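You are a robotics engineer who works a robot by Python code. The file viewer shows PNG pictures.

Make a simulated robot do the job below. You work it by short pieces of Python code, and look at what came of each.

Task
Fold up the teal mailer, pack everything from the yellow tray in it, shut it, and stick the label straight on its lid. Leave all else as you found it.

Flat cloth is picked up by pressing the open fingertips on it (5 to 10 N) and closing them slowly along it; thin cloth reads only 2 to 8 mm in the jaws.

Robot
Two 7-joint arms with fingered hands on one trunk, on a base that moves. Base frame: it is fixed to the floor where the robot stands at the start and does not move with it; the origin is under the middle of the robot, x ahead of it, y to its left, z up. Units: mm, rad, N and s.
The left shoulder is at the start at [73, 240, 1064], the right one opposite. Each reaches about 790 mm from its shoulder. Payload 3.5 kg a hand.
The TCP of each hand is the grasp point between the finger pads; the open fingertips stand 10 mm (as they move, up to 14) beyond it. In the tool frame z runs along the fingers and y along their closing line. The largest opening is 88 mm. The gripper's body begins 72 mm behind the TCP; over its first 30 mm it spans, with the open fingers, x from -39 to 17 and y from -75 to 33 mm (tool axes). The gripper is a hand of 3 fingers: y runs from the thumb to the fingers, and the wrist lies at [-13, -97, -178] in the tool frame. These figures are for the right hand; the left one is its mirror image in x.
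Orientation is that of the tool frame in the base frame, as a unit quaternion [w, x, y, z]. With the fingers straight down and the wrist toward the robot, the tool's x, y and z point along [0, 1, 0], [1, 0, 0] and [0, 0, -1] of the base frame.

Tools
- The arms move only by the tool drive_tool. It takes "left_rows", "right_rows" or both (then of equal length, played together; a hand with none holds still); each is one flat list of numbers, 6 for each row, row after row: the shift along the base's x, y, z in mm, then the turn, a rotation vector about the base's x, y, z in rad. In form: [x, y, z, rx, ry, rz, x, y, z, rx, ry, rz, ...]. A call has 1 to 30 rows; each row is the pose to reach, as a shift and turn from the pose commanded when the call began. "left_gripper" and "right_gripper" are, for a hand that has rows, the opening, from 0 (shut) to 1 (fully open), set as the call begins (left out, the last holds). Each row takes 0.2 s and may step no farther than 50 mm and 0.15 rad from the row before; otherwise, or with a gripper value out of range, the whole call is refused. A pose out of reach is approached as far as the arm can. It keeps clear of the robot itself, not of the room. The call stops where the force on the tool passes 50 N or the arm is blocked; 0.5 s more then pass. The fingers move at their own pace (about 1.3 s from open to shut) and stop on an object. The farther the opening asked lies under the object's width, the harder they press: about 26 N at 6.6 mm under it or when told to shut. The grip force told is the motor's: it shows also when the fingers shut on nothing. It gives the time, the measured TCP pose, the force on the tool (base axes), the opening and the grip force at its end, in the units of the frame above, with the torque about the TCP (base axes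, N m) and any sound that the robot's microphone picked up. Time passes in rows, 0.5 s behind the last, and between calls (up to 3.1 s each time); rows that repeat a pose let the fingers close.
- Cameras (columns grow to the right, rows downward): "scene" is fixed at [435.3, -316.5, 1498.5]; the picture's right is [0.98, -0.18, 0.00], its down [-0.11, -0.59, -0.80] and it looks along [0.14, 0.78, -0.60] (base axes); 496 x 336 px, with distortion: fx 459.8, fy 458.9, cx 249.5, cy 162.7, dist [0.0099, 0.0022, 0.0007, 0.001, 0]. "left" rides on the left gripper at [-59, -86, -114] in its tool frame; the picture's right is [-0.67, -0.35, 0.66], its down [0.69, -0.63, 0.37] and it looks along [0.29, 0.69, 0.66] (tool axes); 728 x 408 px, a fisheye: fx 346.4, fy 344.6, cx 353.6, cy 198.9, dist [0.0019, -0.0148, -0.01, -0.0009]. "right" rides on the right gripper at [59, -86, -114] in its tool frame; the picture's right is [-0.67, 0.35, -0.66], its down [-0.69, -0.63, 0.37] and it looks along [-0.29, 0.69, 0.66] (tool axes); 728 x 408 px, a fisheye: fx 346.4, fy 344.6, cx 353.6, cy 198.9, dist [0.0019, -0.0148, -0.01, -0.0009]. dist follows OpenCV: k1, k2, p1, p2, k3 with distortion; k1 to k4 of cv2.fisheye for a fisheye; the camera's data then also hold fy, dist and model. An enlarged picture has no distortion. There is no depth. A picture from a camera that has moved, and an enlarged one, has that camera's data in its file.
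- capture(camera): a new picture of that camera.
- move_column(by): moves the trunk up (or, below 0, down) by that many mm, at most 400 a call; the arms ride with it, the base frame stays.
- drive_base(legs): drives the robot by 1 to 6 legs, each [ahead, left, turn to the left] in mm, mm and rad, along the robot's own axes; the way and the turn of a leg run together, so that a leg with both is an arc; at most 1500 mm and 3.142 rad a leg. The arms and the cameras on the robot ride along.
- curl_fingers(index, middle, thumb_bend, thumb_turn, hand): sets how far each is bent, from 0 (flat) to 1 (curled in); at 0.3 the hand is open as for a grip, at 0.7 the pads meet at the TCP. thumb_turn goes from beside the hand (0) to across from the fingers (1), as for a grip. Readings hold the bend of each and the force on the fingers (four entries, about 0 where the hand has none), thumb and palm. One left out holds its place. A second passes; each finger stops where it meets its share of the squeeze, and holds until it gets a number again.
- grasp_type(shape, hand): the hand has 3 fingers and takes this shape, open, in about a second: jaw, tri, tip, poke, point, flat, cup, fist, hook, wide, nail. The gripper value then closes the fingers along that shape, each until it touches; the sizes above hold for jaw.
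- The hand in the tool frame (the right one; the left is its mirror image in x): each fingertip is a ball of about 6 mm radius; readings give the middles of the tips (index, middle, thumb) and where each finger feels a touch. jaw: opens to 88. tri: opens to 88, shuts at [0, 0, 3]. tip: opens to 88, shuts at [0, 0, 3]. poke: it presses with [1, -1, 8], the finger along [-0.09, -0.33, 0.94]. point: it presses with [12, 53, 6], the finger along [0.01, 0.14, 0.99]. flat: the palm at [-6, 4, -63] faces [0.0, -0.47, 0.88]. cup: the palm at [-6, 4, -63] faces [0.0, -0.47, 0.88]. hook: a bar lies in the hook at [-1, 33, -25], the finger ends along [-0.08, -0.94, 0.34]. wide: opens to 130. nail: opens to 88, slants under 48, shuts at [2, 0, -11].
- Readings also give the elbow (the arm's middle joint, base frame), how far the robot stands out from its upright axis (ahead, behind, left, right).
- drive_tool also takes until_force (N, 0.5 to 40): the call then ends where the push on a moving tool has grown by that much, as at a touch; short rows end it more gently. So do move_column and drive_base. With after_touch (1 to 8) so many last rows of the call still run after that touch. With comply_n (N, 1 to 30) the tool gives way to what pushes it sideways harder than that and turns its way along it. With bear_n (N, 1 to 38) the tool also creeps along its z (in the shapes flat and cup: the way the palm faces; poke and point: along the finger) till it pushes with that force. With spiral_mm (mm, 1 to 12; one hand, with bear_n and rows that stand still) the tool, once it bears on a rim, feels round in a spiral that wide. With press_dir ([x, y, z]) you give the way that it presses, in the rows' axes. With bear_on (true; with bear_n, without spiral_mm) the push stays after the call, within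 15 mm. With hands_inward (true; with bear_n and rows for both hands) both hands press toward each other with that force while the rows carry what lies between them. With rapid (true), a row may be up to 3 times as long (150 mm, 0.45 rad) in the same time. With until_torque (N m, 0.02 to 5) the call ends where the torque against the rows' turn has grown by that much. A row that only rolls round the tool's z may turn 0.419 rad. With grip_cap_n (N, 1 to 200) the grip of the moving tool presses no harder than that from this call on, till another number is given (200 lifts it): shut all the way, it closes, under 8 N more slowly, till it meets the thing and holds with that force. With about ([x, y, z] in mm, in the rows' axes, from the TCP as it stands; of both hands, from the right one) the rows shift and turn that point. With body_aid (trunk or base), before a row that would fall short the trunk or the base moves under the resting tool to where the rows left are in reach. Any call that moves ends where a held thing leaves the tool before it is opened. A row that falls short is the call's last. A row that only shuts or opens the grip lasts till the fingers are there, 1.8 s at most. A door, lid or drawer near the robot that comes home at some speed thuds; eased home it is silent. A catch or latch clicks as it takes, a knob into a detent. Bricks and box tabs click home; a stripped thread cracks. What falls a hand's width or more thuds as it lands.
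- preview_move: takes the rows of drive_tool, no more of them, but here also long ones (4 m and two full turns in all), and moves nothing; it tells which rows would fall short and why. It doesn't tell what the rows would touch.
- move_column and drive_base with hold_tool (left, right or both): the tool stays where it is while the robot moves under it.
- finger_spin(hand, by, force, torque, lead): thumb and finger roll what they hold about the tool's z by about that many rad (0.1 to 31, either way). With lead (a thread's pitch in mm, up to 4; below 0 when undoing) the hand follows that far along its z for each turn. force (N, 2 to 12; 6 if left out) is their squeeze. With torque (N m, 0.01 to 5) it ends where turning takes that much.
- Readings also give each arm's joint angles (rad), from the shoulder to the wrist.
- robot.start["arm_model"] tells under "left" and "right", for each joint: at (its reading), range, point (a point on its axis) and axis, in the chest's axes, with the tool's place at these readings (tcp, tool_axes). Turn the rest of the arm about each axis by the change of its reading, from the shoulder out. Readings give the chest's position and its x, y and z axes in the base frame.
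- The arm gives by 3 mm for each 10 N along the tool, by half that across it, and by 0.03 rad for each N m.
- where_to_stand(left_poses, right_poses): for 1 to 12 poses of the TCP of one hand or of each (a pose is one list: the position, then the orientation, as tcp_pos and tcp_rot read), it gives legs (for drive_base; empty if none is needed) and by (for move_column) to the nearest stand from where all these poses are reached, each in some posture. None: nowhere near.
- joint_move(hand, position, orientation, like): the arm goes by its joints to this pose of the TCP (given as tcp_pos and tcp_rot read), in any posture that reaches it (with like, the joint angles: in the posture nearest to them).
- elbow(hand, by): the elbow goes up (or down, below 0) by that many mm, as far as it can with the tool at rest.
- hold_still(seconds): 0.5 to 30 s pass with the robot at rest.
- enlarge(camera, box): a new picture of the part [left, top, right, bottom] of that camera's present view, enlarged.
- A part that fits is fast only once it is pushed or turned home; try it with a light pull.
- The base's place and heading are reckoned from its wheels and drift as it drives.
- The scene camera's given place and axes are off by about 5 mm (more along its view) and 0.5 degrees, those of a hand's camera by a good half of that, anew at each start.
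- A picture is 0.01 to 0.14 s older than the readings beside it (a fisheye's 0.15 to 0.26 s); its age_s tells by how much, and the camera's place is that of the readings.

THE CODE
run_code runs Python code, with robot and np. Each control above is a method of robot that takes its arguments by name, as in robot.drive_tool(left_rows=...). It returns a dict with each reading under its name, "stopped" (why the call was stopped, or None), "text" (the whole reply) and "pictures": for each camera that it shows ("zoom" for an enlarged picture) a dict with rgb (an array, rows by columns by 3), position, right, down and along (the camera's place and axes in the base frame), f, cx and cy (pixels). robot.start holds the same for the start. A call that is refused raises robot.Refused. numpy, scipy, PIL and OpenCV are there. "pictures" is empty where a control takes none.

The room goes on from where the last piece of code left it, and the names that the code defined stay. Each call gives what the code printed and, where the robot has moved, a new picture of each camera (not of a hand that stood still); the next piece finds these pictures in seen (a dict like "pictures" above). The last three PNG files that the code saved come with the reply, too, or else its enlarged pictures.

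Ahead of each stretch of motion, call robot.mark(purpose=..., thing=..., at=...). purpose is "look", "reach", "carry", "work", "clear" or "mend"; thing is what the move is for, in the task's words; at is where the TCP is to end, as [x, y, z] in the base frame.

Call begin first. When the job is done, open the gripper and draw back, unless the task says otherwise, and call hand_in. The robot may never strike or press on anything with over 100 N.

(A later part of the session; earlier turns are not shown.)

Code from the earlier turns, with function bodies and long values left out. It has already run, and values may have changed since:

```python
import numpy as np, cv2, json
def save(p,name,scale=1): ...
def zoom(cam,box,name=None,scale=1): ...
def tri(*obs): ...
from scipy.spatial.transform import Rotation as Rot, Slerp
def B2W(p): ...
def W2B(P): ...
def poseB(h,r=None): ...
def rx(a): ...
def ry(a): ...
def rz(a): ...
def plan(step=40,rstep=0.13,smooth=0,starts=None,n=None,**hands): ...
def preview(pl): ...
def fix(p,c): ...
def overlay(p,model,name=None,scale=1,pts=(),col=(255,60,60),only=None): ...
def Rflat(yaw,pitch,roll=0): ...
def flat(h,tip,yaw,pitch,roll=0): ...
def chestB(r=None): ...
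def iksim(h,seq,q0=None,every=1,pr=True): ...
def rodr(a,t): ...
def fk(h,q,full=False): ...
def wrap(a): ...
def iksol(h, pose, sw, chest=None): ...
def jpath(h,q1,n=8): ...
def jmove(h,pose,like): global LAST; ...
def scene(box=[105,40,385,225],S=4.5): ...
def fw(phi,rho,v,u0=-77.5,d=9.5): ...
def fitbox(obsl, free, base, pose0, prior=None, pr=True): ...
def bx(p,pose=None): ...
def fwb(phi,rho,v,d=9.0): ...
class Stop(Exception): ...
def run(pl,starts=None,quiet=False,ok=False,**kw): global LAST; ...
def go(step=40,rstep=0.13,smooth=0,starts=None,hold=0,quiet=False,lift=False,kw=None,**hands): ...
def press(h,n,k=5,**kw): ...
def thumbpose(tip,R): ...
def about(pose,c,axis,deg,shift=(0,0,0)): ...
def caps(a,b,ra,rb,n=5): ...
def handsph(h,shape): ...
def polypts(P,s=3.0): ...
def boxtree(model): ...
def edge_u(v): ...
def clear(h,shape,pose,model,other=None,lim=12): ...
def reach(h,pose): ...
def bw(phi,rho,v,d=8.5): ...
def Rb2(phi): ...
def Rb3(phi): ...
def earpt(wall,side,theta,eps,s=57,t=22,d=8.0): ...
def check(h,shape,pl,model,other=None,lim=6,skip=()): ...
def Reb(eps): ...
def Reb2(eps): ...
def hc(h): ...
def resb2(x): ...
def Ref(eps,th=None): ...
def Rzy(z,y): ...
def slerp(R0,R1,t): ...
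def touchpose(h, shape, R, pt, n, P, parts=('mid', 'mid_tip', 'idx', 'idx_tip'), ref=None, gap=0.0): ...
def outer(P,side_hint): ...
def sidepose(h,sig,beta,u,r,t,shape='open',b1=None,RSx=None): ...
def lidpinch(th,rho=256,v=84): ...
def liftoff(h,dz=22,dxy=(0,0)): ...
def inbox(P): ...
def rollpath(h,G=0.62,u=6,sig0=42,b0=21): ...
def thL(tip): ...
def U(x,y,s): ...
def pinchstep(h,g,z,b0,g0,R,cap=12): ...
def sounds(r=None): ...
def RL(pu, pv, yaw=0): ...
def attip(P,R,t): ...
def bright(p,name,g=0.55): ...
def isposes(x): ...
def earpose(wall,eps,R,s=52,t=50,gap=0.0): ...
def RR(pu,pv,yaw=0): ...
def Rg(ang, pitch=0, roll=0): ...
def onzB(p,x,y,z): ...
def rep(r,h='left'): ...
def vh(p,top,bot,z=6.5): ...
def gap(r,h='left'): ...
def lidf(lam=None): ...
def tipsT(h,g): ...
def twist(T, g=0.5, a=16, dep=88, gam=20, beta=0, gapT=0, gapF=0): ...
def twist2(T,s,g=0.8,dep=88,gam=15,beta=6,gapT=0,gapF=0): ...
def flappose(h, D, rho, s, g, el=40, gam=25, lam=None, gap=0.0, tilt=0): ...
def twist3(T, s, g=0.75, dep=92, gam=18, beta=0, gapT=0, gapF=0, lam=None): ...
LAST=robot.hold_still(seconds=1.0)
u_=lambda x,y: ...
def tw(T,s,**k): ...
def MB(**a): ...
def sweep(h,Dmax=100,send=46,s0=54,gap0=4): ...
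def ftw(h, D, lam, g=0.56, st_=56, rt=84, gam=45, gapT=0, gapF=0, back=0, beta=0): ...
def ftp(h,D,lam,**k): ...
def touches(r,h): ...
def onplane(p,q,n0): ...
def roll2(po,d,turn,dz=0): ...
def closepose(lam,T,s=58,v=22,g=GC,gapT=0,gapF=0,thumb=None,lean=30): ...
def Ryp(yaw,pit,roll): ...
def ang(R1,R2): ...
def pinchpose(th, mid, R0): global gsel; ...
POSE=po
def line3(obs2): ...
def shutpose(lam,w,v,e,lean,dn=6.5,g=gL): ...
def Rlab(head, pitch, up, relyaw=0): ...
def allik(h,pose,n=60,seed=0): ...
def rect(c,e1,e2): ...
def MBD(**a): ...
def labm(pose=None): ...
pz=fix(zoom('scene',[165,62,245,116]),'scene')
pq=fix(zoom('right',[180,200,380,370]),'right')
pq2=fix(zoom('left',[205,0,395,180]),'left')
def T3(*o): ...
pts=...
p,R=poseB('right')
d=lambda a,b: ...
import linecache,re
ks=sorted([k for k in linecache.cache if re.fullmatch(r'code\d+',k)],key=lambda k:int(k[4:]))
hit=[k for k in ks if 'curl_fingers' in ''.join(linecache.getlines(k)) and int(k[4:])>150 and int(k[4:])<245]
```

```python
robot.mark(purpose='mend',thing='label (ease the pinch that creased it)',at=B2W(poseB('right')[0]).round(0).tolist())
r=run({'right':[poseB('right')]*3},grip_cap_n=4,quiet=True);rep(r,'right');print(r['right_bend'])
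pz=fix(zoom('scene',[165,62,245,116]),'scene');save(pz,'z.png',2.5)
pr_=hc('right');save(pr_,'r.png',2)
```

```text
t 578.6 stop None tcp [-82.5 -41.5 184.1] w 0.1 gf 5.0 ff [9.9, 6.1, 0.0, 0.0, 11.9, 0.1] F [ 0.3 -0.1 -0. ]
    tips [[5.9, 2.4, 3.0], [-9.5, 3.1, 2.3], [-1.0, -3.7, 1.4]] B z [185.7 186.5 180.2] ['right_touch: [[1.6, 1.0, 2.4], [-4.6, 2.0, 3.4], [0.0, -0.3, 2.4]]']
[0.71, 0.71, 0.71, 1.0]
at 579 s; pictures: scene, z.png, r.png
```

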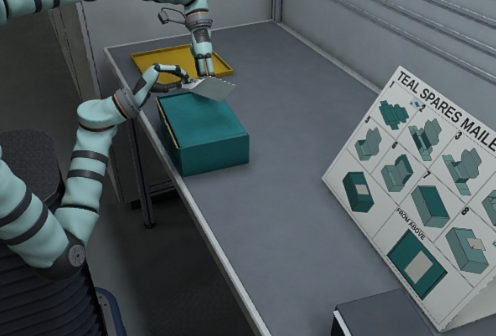

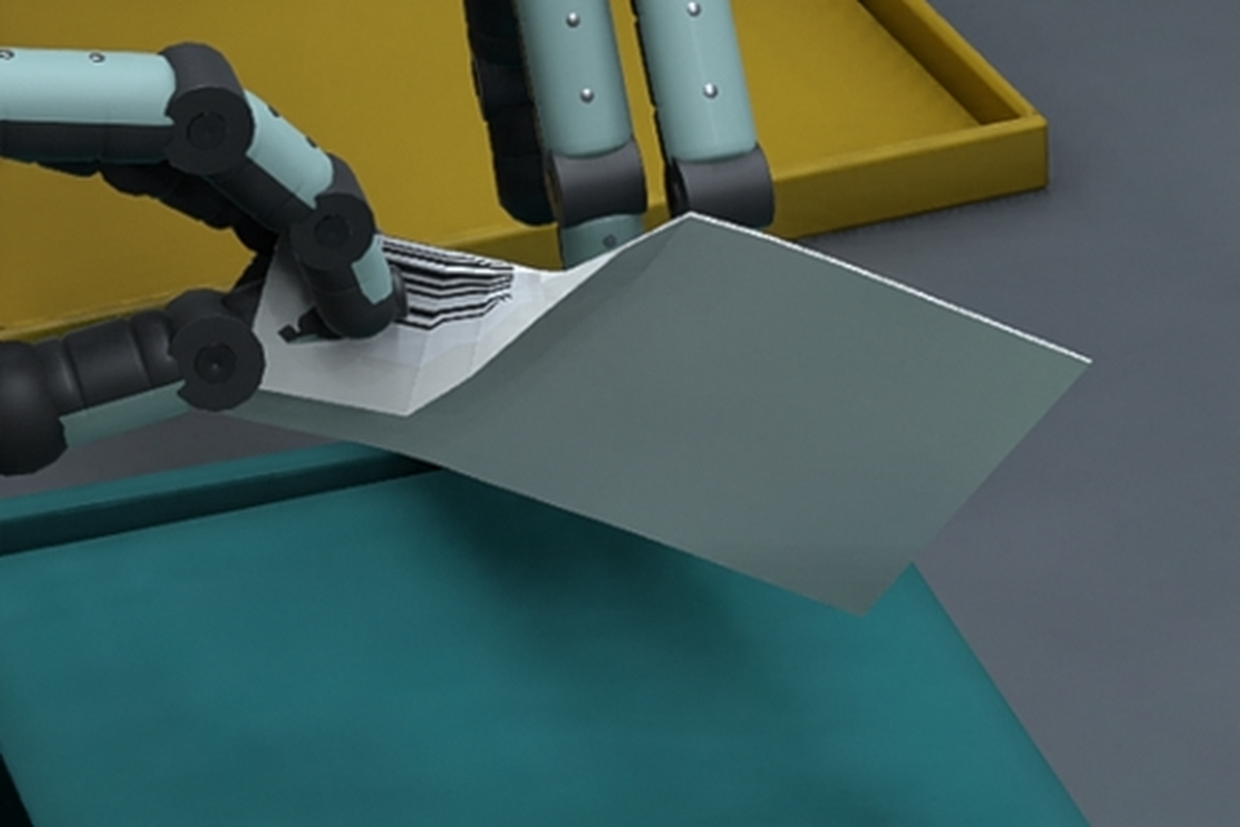

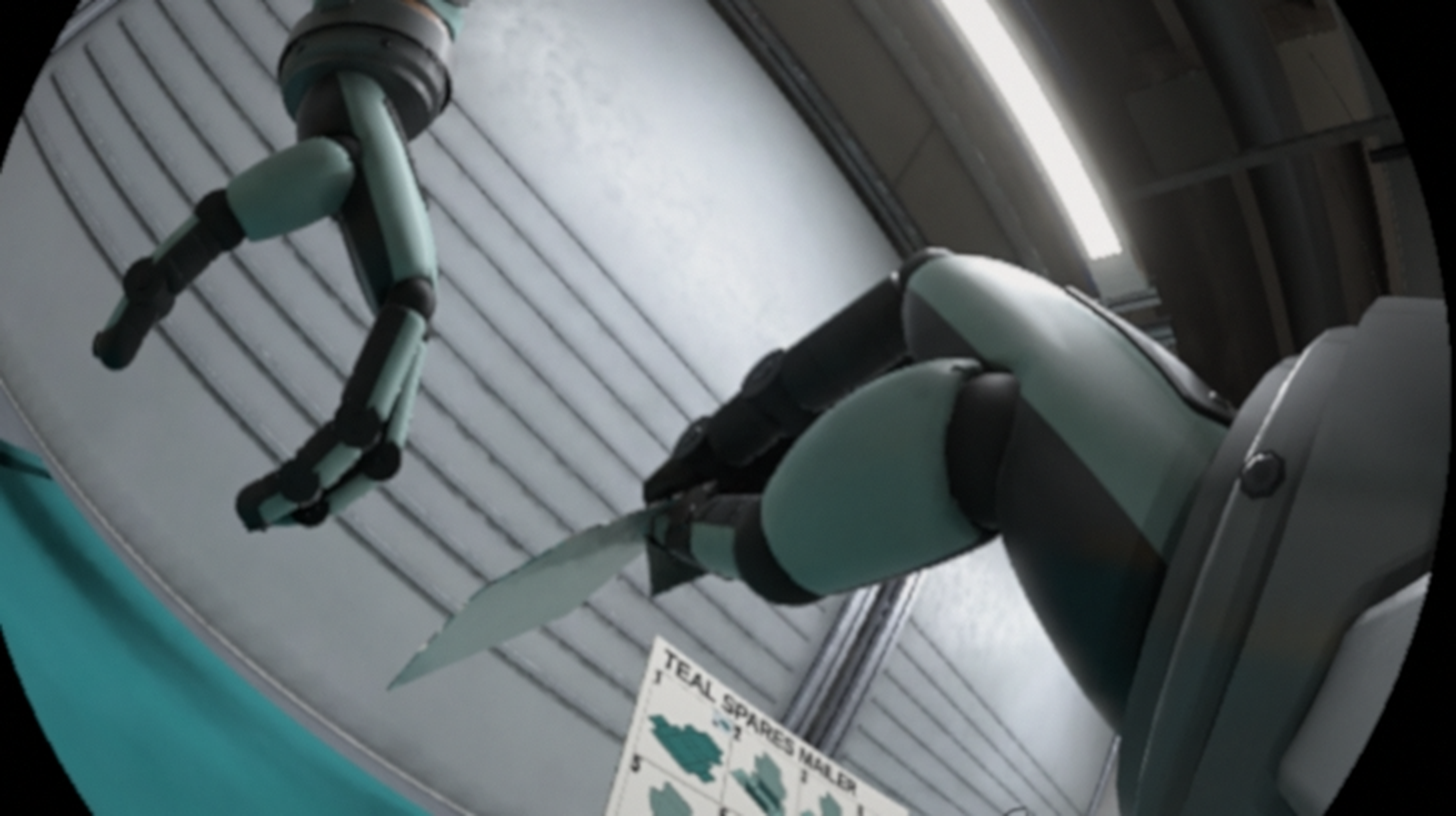

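```python
tl={k:(pts[k][0]-p)@R for k in pts}
l_=tl['FL']-tl['NL'];l_/=np.linalg.norm(l_);w_=tl['FL']-tl['FR'];w_-=l_*(w_@l_);w_/=np.linalg.norm(w_);RLT=np.stack([l_,w_,np.cross(l_,w_)],1)
print(RLT.round(2),(tl['NL']@RLT).round(1),(tl['FR']@RLT).round(1),(tl['K2']@RLT).round(1))
LABT=np.array([tl['NL']-76*w_,tl['FL']-76*w_,tl['FL'],tl['NL']])
def Rhand(pitch,dyaw=0,droll=0): return rz(POSE[2]+dyaw)@ry(pitch)@rx(droll)@RLT.T
vT=-20.6-((tl['NL']@RLT)[1]-38);print('vT',vT)
for p_ in (15,20,25):
    for h_ in (22,26,30):
        po=(bx((57-np.sqrt(99**2-h_**2)+2,vT,76+h_)),Rhand(p_));print(p_,h_,reach('right',po),clear('right',0.02,po,MB(),None,8),clear('right',0.16,po,MB(),None,8))
hov=(bx((-28,vT,165)),Rhand(22));low=(bx((-37,vT,104)),Rhand(22));ret=(bx((-75,vT,118)),Rhand(22))
plr=plan(step=15,rstep=0.11,right=[hov,low,ret]);preview(plr);iksim('right',plr['right'],every=2)
check('right',0.02,plr['right'],MB(),(0.55,poseB('left')),12)
```

```text
[[-0.1   0.54  0.83]
 [-0.21 -0.83  0.51]
 [ 0.97 -0.12  0.2 ]] [-13.   41.9  -0. ] [101.4 -34.3  -0. ] [ 14.4   8.8 -13. ]
vT -24.545319634643235
15 22 470 ['th-F -1'] ['th-F -1']
15 26 468 ['th-F 3'] ['th-F 2']
15 30 467 ['th-F 7'] ['th-F 6']
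20 22 460 ['th-F 3'] ['th-F 2']
20 26 458 ['th-F 7'] ['th-F 6']
20 30 457 [] []
25 22 451 ['th-F 6'] ['th-F 5']
25 26 450 [] []
25 30 448 [] []
16 rows: every row is in reach
right fingertips at the last pose, as now bent (base frame): [[420.0, 578.0, 984.0], [417.0, 570.0, 973.0], [416.0, 579.0, 976.0]]
0 q [ 0.38  0.11 -0.78  2.06 -1.13 -1.21  1.6 ] err 0.0 0.0 elbow [-418. -244.   -0.] wrist [-277.  -28.  127.]
2 q [ 0.36  0.   -0.77  1.97 -1.25 -1.31  1.85] err 0.0 0.0 elbow [-428. -212.   -2.] wrist [-273.   -3.  121.]
4 q [ 0.35 -0.11 -0.74  1.88 -1.31 -1.42  2.1 ] err 0.0 0.0 elbow [-434. -180.    1.] wrist [-267.   22.  120.]
6 q [ 0.35 -0.22 -0.71  1.79 -1.34 -1.55  2.33] err 0.0 0.0 elbow [-438. -149.    9.] wrist [-260.   45.  124.]
8 q [ 0.37 -0.32 -0.67  1.71 -1.32 -1.67  2.55] err 0.0 0.0 elbow [-439. -120.   19.] wrist [-251.   66.  132.]
10 q [ 0.34 -0.3  -0.69  1.66 -1.3  -1.72  2.67] err 0.0 0.0 elbow [-445. -127.   15.] wrist [-255.   68.  106.]
12 q [ 0.31 -0.27 -0.71  1.6  -1.3  -1.75  2.77] err 0.0 0.0 elbow [-452. -134.   10.] wrist [-259.   68.   76.]
14 q [ 0.25 -0.26 -0.78  1.67 -1.3  -1.79  2.75] err 0.0 0.0 elbow [-467. -138.    6.] wrist [-283.   70.   81.]
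15 q [ 0.22 -0.25 -0.81  1.72 -1.31 -1.81  2.73] err 0.0 0.0 elbow [-475. -140.    5.] wrist [-297.   71.   86.]
at 579 s; pictures: scene
```

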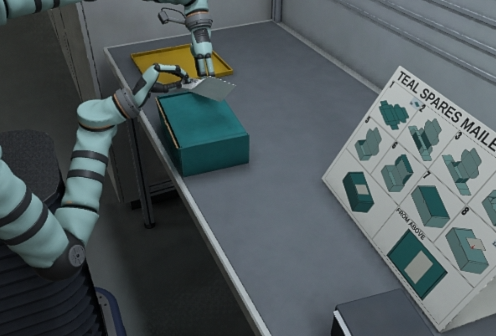

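```python
hov=(bx((-28,vT,168)),Rhand(22))
robot.mark(purpose='carry',thing='label',at=B2W(hov[0]).round(0).tolist())
r=run(plan(step=15,rstep=0.11,right=[hov]));rep(r,'right')
TGT={'tgt':np.array([bx(x) for x in rect((0,-20.6,76),(57,0,0),(0,38,0))])}
pl_=hc('left');overlay(pl_,{**labm(),**TGT},'l.png',scale=2)
pr_=hc('right');overlay(pr_,{**labm(),**TGT},'r.png',scale=2)
pz=fix(zoom('scene',[155,62,255,150]),'scene');overlay(pz,{**labm(),**TGT},'z.png',scale=2.5)
```

```text
t 581.8 stopped None []
right tcp [-82.5 -37.3 166.9] y [-0.05 -0.83  0.56] z [ 0.97 -0.18 -0.18] F [-0.   0.3  0.9] w 0.1 ff [5.1, 2.2, 0.0, 0.0, 5.9, 0.0]
   tips [[-78.3, -36.6, 172.5], [-83.2, -45.5, 161.2], [-80.5, -34.0, 164.7]] q [0.658, -0.03, -0.904, 1.745, -0.66, -2.293, 2.845] elbow [-354. -183.   34.]
  >> ['right_touch: [[2.6, 0.9, 2.9], [-3.7, 3.1, 2.2], [2.5, -2.1, 2.3]]', "right joints allow a turn about the tool's z of: [0.175, -4.712]"]
t 581.8 stop None tcp [-82.5 -37.3 166.9] w 0.1 gf 3.8 ff [5.1, 2.2, 0.0, 0.0, 5.9, 0.0] F [-0.   0.3  0.9]
    tips [[5.9, 2.4, 3.0], [-9.2, 3.7, 1.8], [0.4, -4.0, 1.7]] B z [172.5 161.2 164.7] ['right_touch: [[2.6, 0.9, 2.9], [-3.7, 3.1, 2.2], [2.5, -2.1, 2.3]]']
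at 582 s; pictures: scene, right, l.png, r.png, z.png
```

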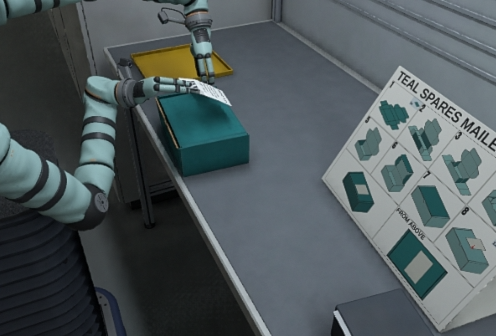

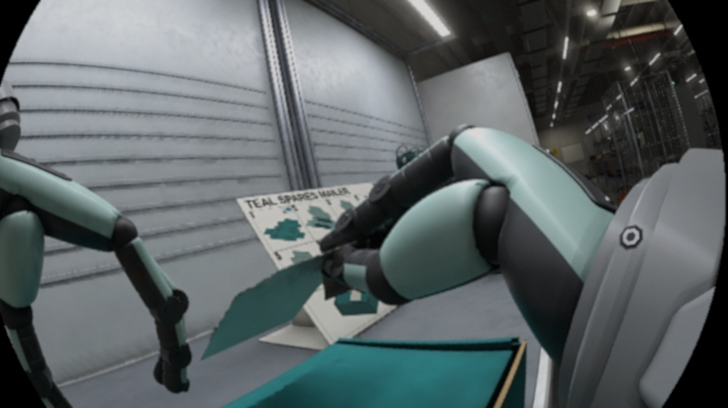

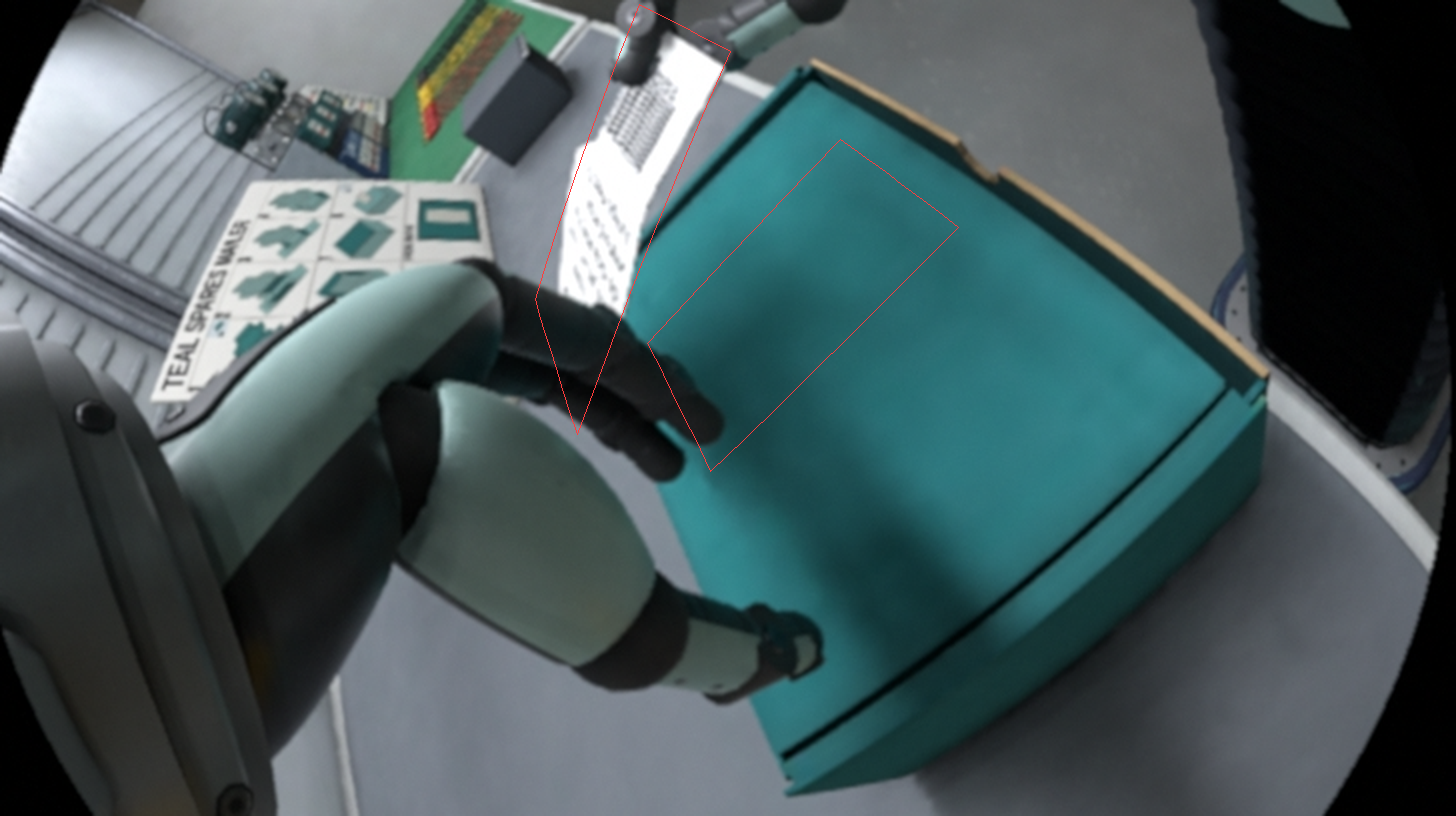

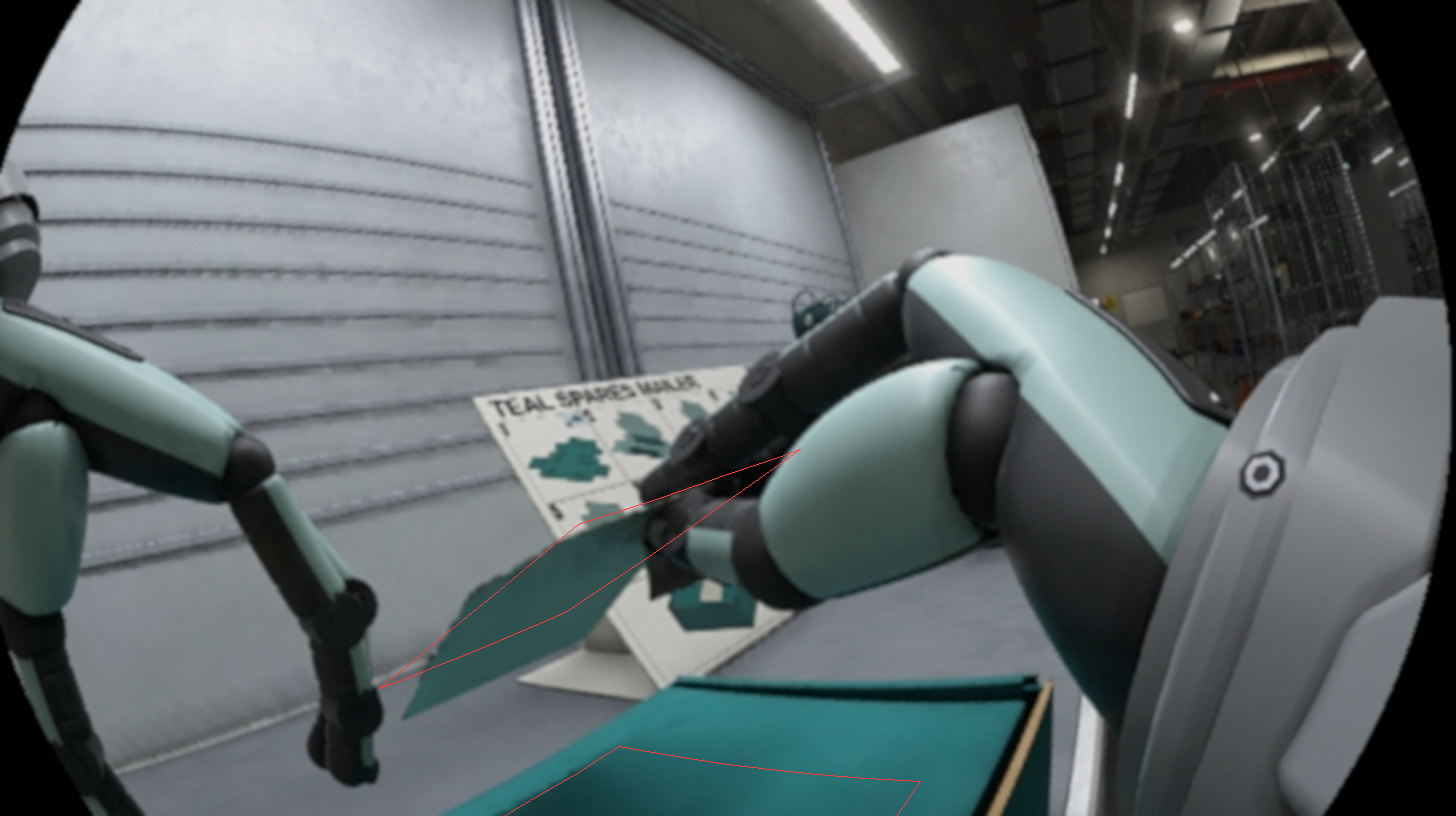

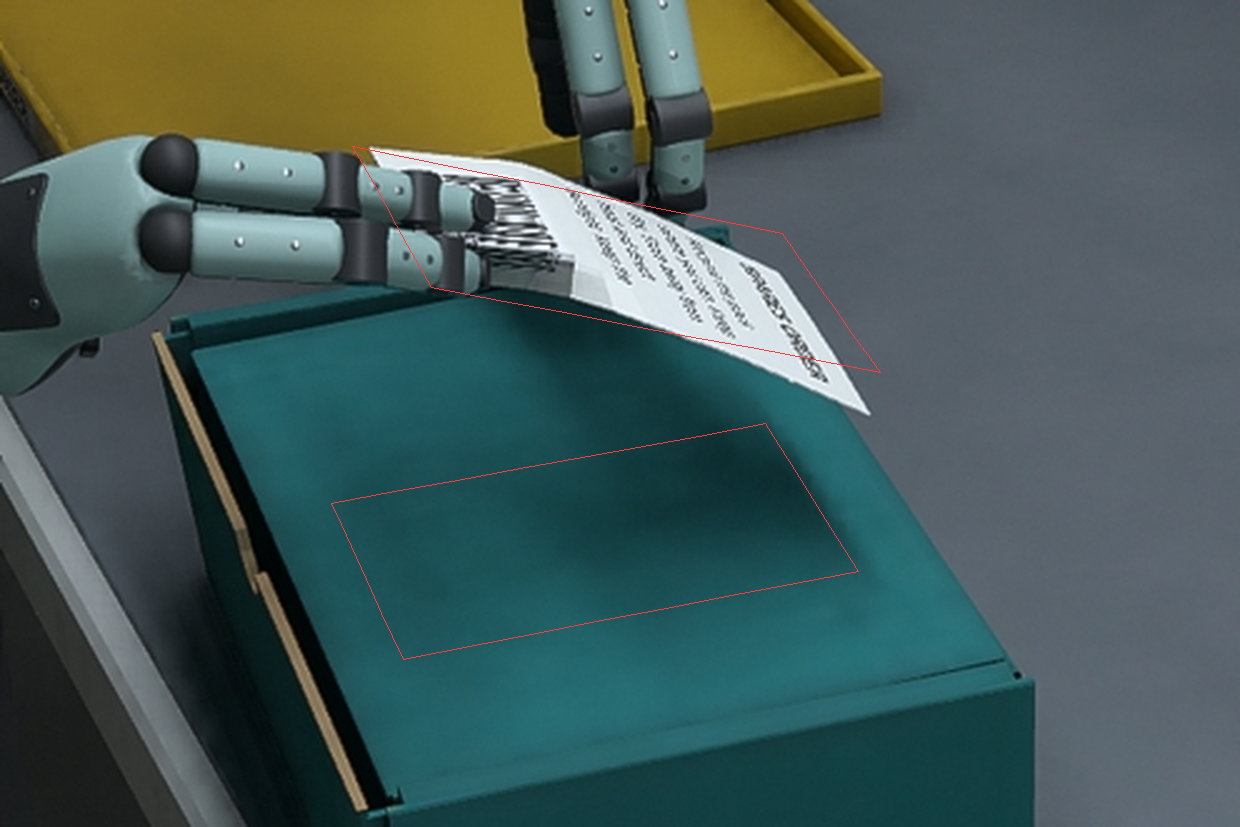

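```python
pz=fix(zoom('scene',[178,70,244,114]),'scene');save(pz,'z.png',2.5)
pq=fix(zoom('right',[190,240,330,370]),'right');save(pq,'q.png',1.5)
pq2=fix(zoom('left',[265,0,425,160]),'left');save(pq2,'q2.png',1.5)
```

```text
at 582 s; pictures: z.png, q.png, q2.png
```

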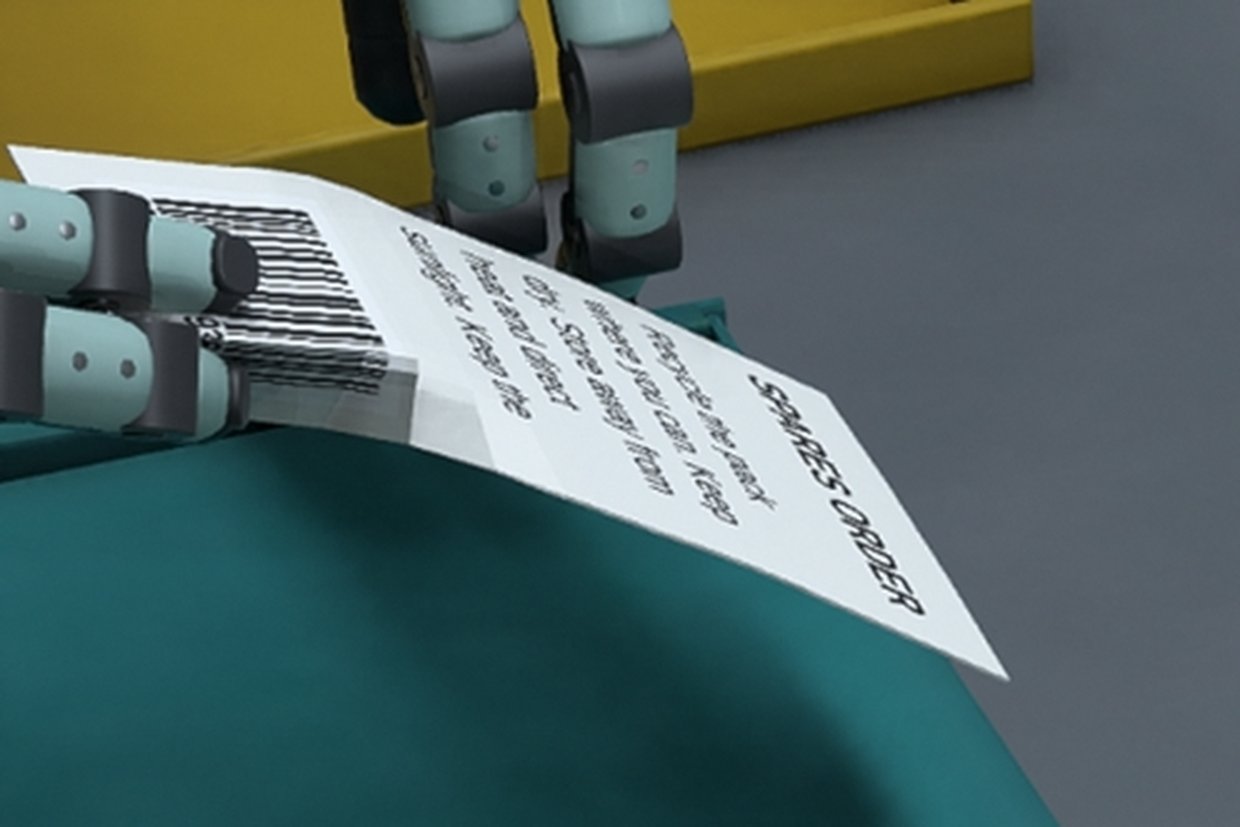

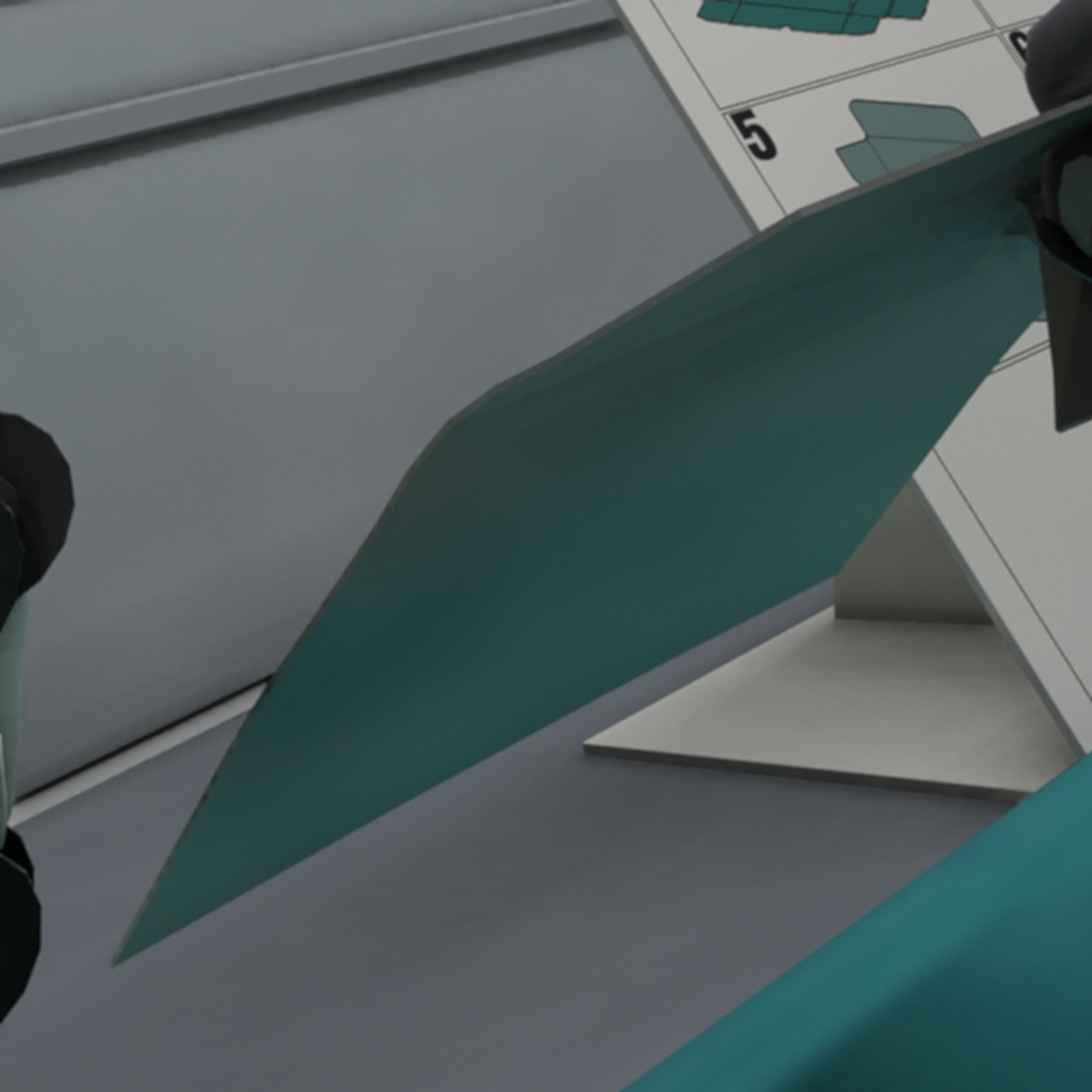

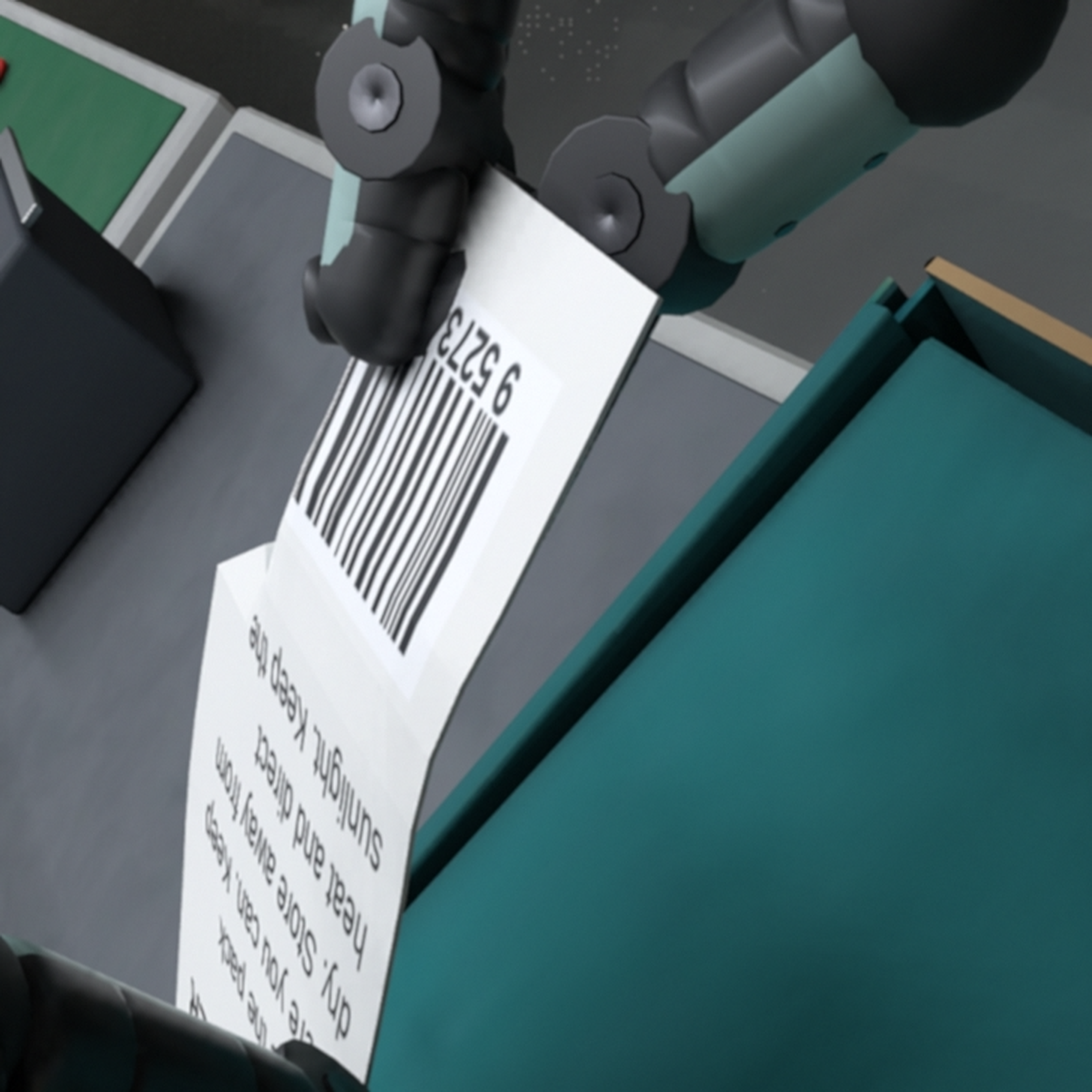

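```python
pz2=fix(zoom('scene',[152,85,252,155]),'scene');overlay(pz2,MB(),'z2.png',scale=2.5,only=('Sl','Sr'))
pq3=fix(zoom('right',[320,300,540,400]),'right');overlay(pq3,MB(),'q3.png',scale=1.8,only=('Sl','Sr'))
```

```text
at 582 s; pictures: z2.png, q3.png
```

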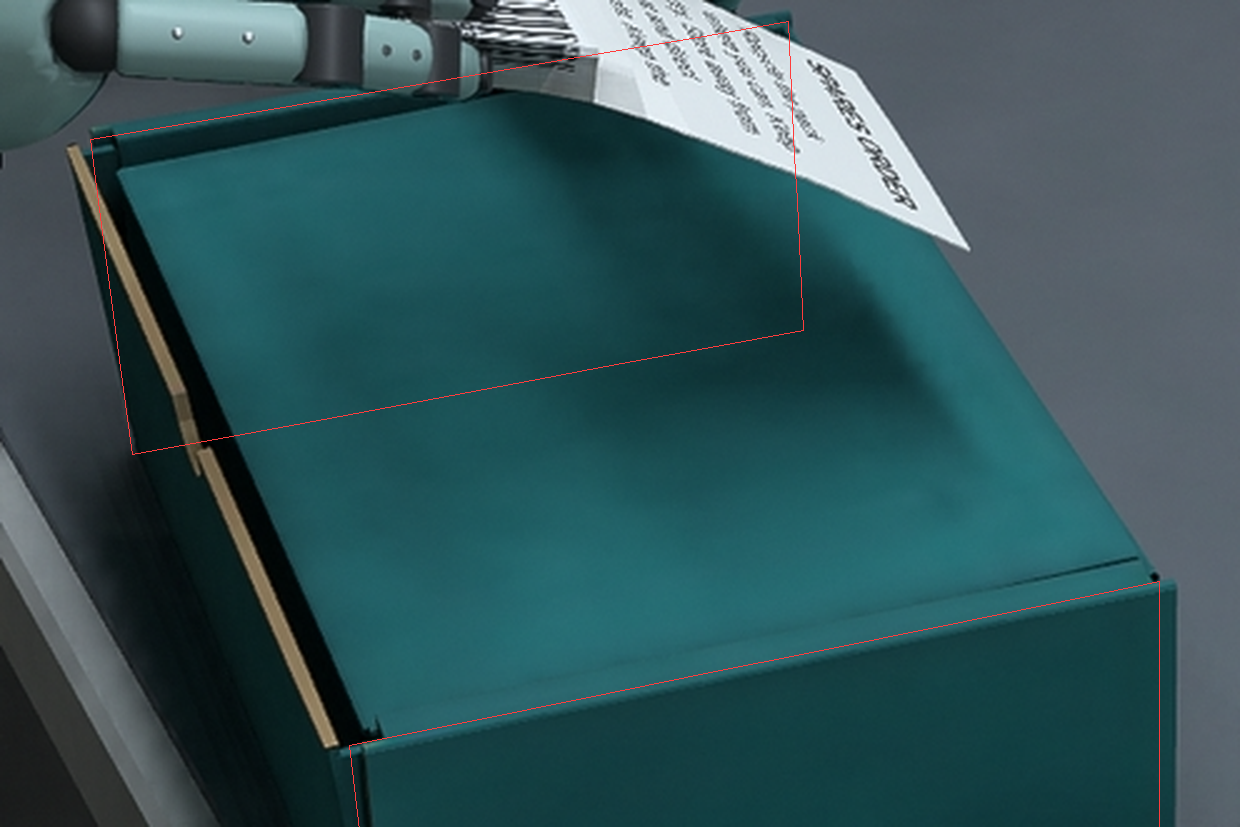

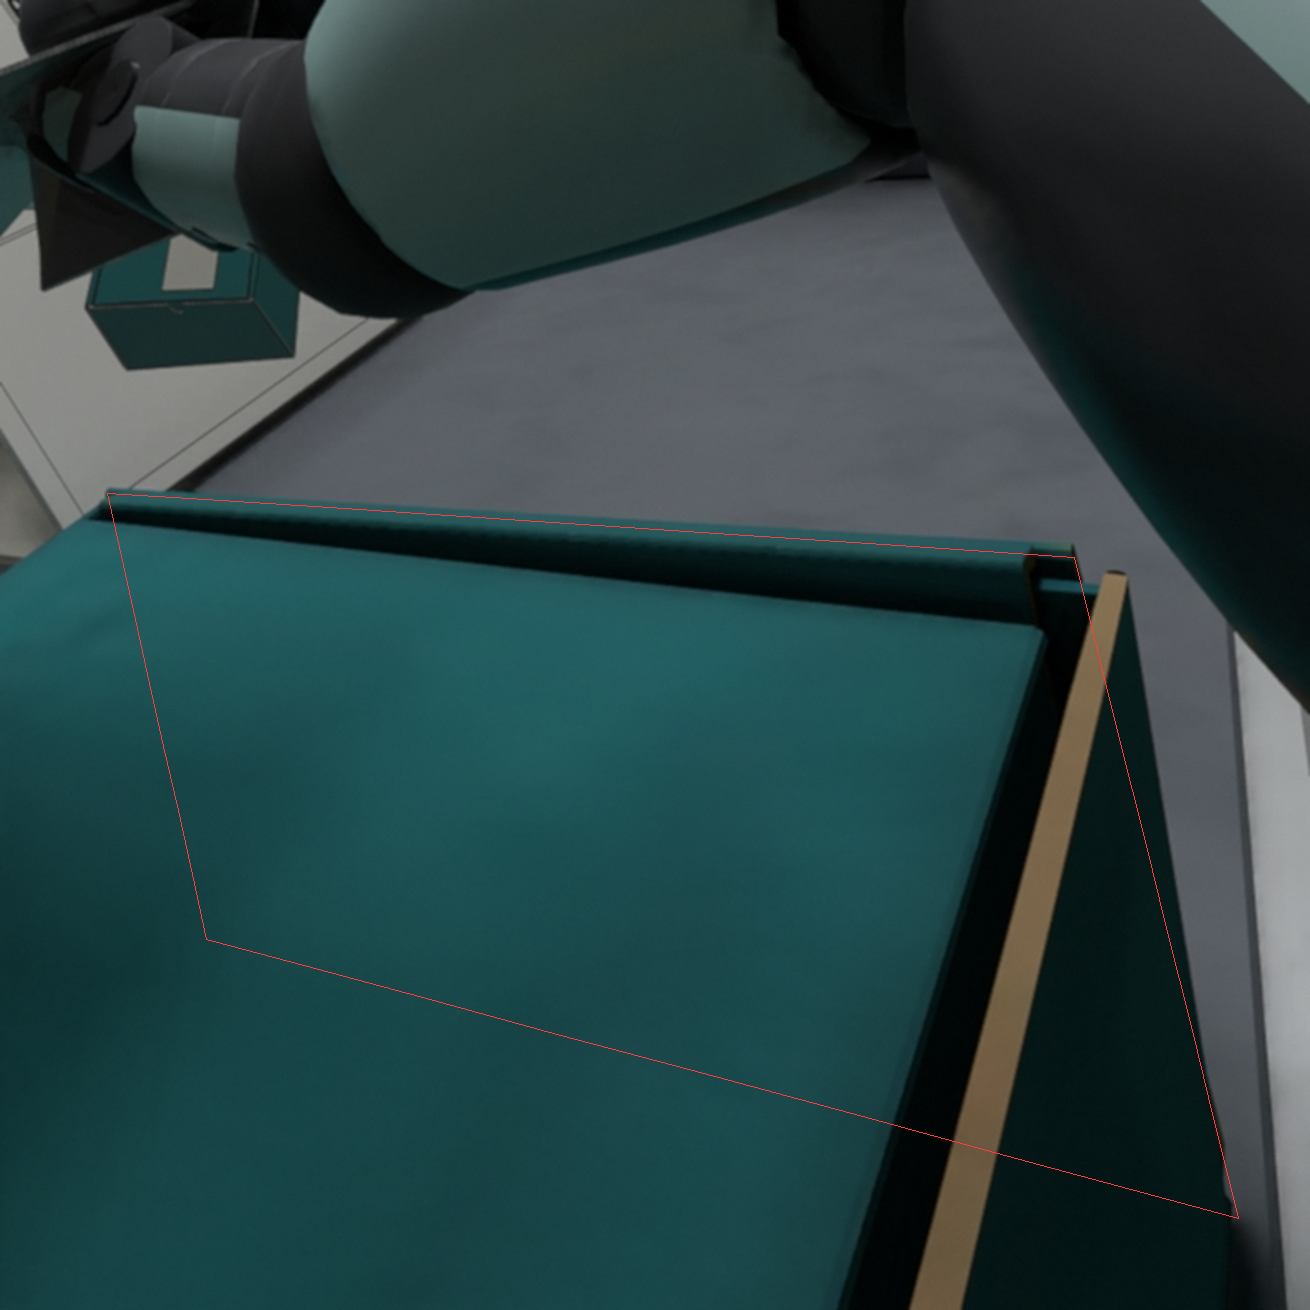

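```python
P3={'FL':T3((pz,*U(826,393,2.5)),(pq,*U(113,967,1.5))),'FR':T3((pz,*U(1010,680,2.5)),(pq,*U(838,573,1.5))),
    'NL':T3((pz,*U(8,146,2.5)),(pq,*U(798,213,1.5)),(pq2,*U(661,298,1.5))),
    'lidFR':T3((pq2,*U(931,339,1.5)),(pq3,*U(1044,631,1.8)),(pz2,*U(366,735,2.5))),
    'wallFR':T3((pq2,*U(931,264,1.5)),(pq3,*U(1115,574,1.8)),(pz2,*U(332,745,2.5))),
    'lidBR':T3((pq3,*U(90,519,1.8)),(pz2,*U(1138,558,2.5)))}
for k,(X,e) in P3.items(): print(k,inbox(X).round(1),e)
for nm,(x,y),z_ in (('lidFL',(119,172),72.5),('lidFR',(366,735),72.5),('wallFL',(73,147),77),('wallFR',(332,745),77),('SrB',(1176,586),79),('SrF',(351,753),79),('SlB',(789,12),79),('SlF',(92,130),79)):
    print(nm,inbox(onzB(pz2,*U(x,y,2.5),z_)).round(1))
print(inbox(poseB('right')[0]))
```

```text
FL [ 61.6  16.3 118.5] [1.1, 1.1]
FR [ 60.5 -60.  118.9] [0.8, 0.8]
NL [-38.6  18.1 169.6] [0.8, 0.5, 0.5]
lidFR [ -73.4 -109.9   72.3] [0.5, 0.9, 0.7]
wallFR [ -81.  -116.7   76.3] [0.5, 0.9, 0.7]
lidBR [  75.7 -110.6   77. ] [0.8, 0.8]
lidFL [-73.4 111.5  72.5]
lidFR [ -72.8 -109.8   72.5]
wallFL [-81.5 117.4  77. ]
wallFR [ -80.4 -117.1   77. ]
SrB [  78.9 -123.8   79. ]
SrF [ -78.3 -123.6   79. ]
SlB [ 78.  119.9  79. ]
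SlF [-76.8 119.6  79. ]
[-29.9332 -23.4907 166.9   ]
at 582 s; pictures: none, as the robot has not moved
```

```python
p,R=poseB('right');Rl=rz(1.0)@R
a1=(bx((-33.8,-23.8,131)),Rl)
robot.mark(purpose='carry',thing='label',at=B2W(bx((-42.5,-23.8,102))).round(0).tolist())
r=run(plan(step=12,right=[a1]));rep(r,'right');print(inbox(poseB('right')[0]),np.degrees(Rot.from_matrix(poseB('right')[1]@Rl.T).as_rotvec()))
pz=fix(zoom('scene',[176,80,242,124]),'scene');overlay(pz,TGT,'z.png',scale=2.5)
pq=fix(zoom('right',[190,240,330,370]),'right');overlay(pq,TGT,'q.png',scale=1.5)
```

```text
t 583.1 stopped None []
right tcp [-86.1 -38.1 131.3] y [-0.04 -0.83  0.56] z [ 0.97 -0.16 -0.18] F [-1.   0.3  0.1] w 0.1 ff [5.1, 2.3, 0.1, 0.0, 5.9, 0.1]
   tips [[-81.9, -37.4, 136.9], [-86.6, -46.3, 125.6], [-84.2, -34.8, 129.1]] q [0.588, -0.019, -0.932, 1.698, -0.7, -2.251, 2.927] elbow [-368. -191.   22.]
  >> ['right_touch: [[3.0, 1.3, 2.6], [-5.1, 3.0, 2.4], [1.7, -2.8, 2.3]]', "right joints allow a turn about the tool's z of: [0.175, -4.363]"]
t 583.1 stop None tcp [-86.1 -38.1 131.3] w 0.1 gf 4.5 ff [5.1, 2.3, 0.1, 0.0, 5.9, 0.1] F [-1.   0.3  0.1]
    tips [[5.9, 2.4, 3.0], [-9.2, 3.7, 1.8], [0.4, -4.0, 1.7]] B z [136.9 125.6 129.1] ['right_touch: [[3.0, 1.3, 2.6], [-5.1, 3.0, 2.4], [1.7, -2.8, 2.3]]']
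[-33.4527 -24.5218 131.3   ] [ 0.2369 -0.0624  0.0084]
at 583 s; pictures: scene, right, z.png, q.png
```

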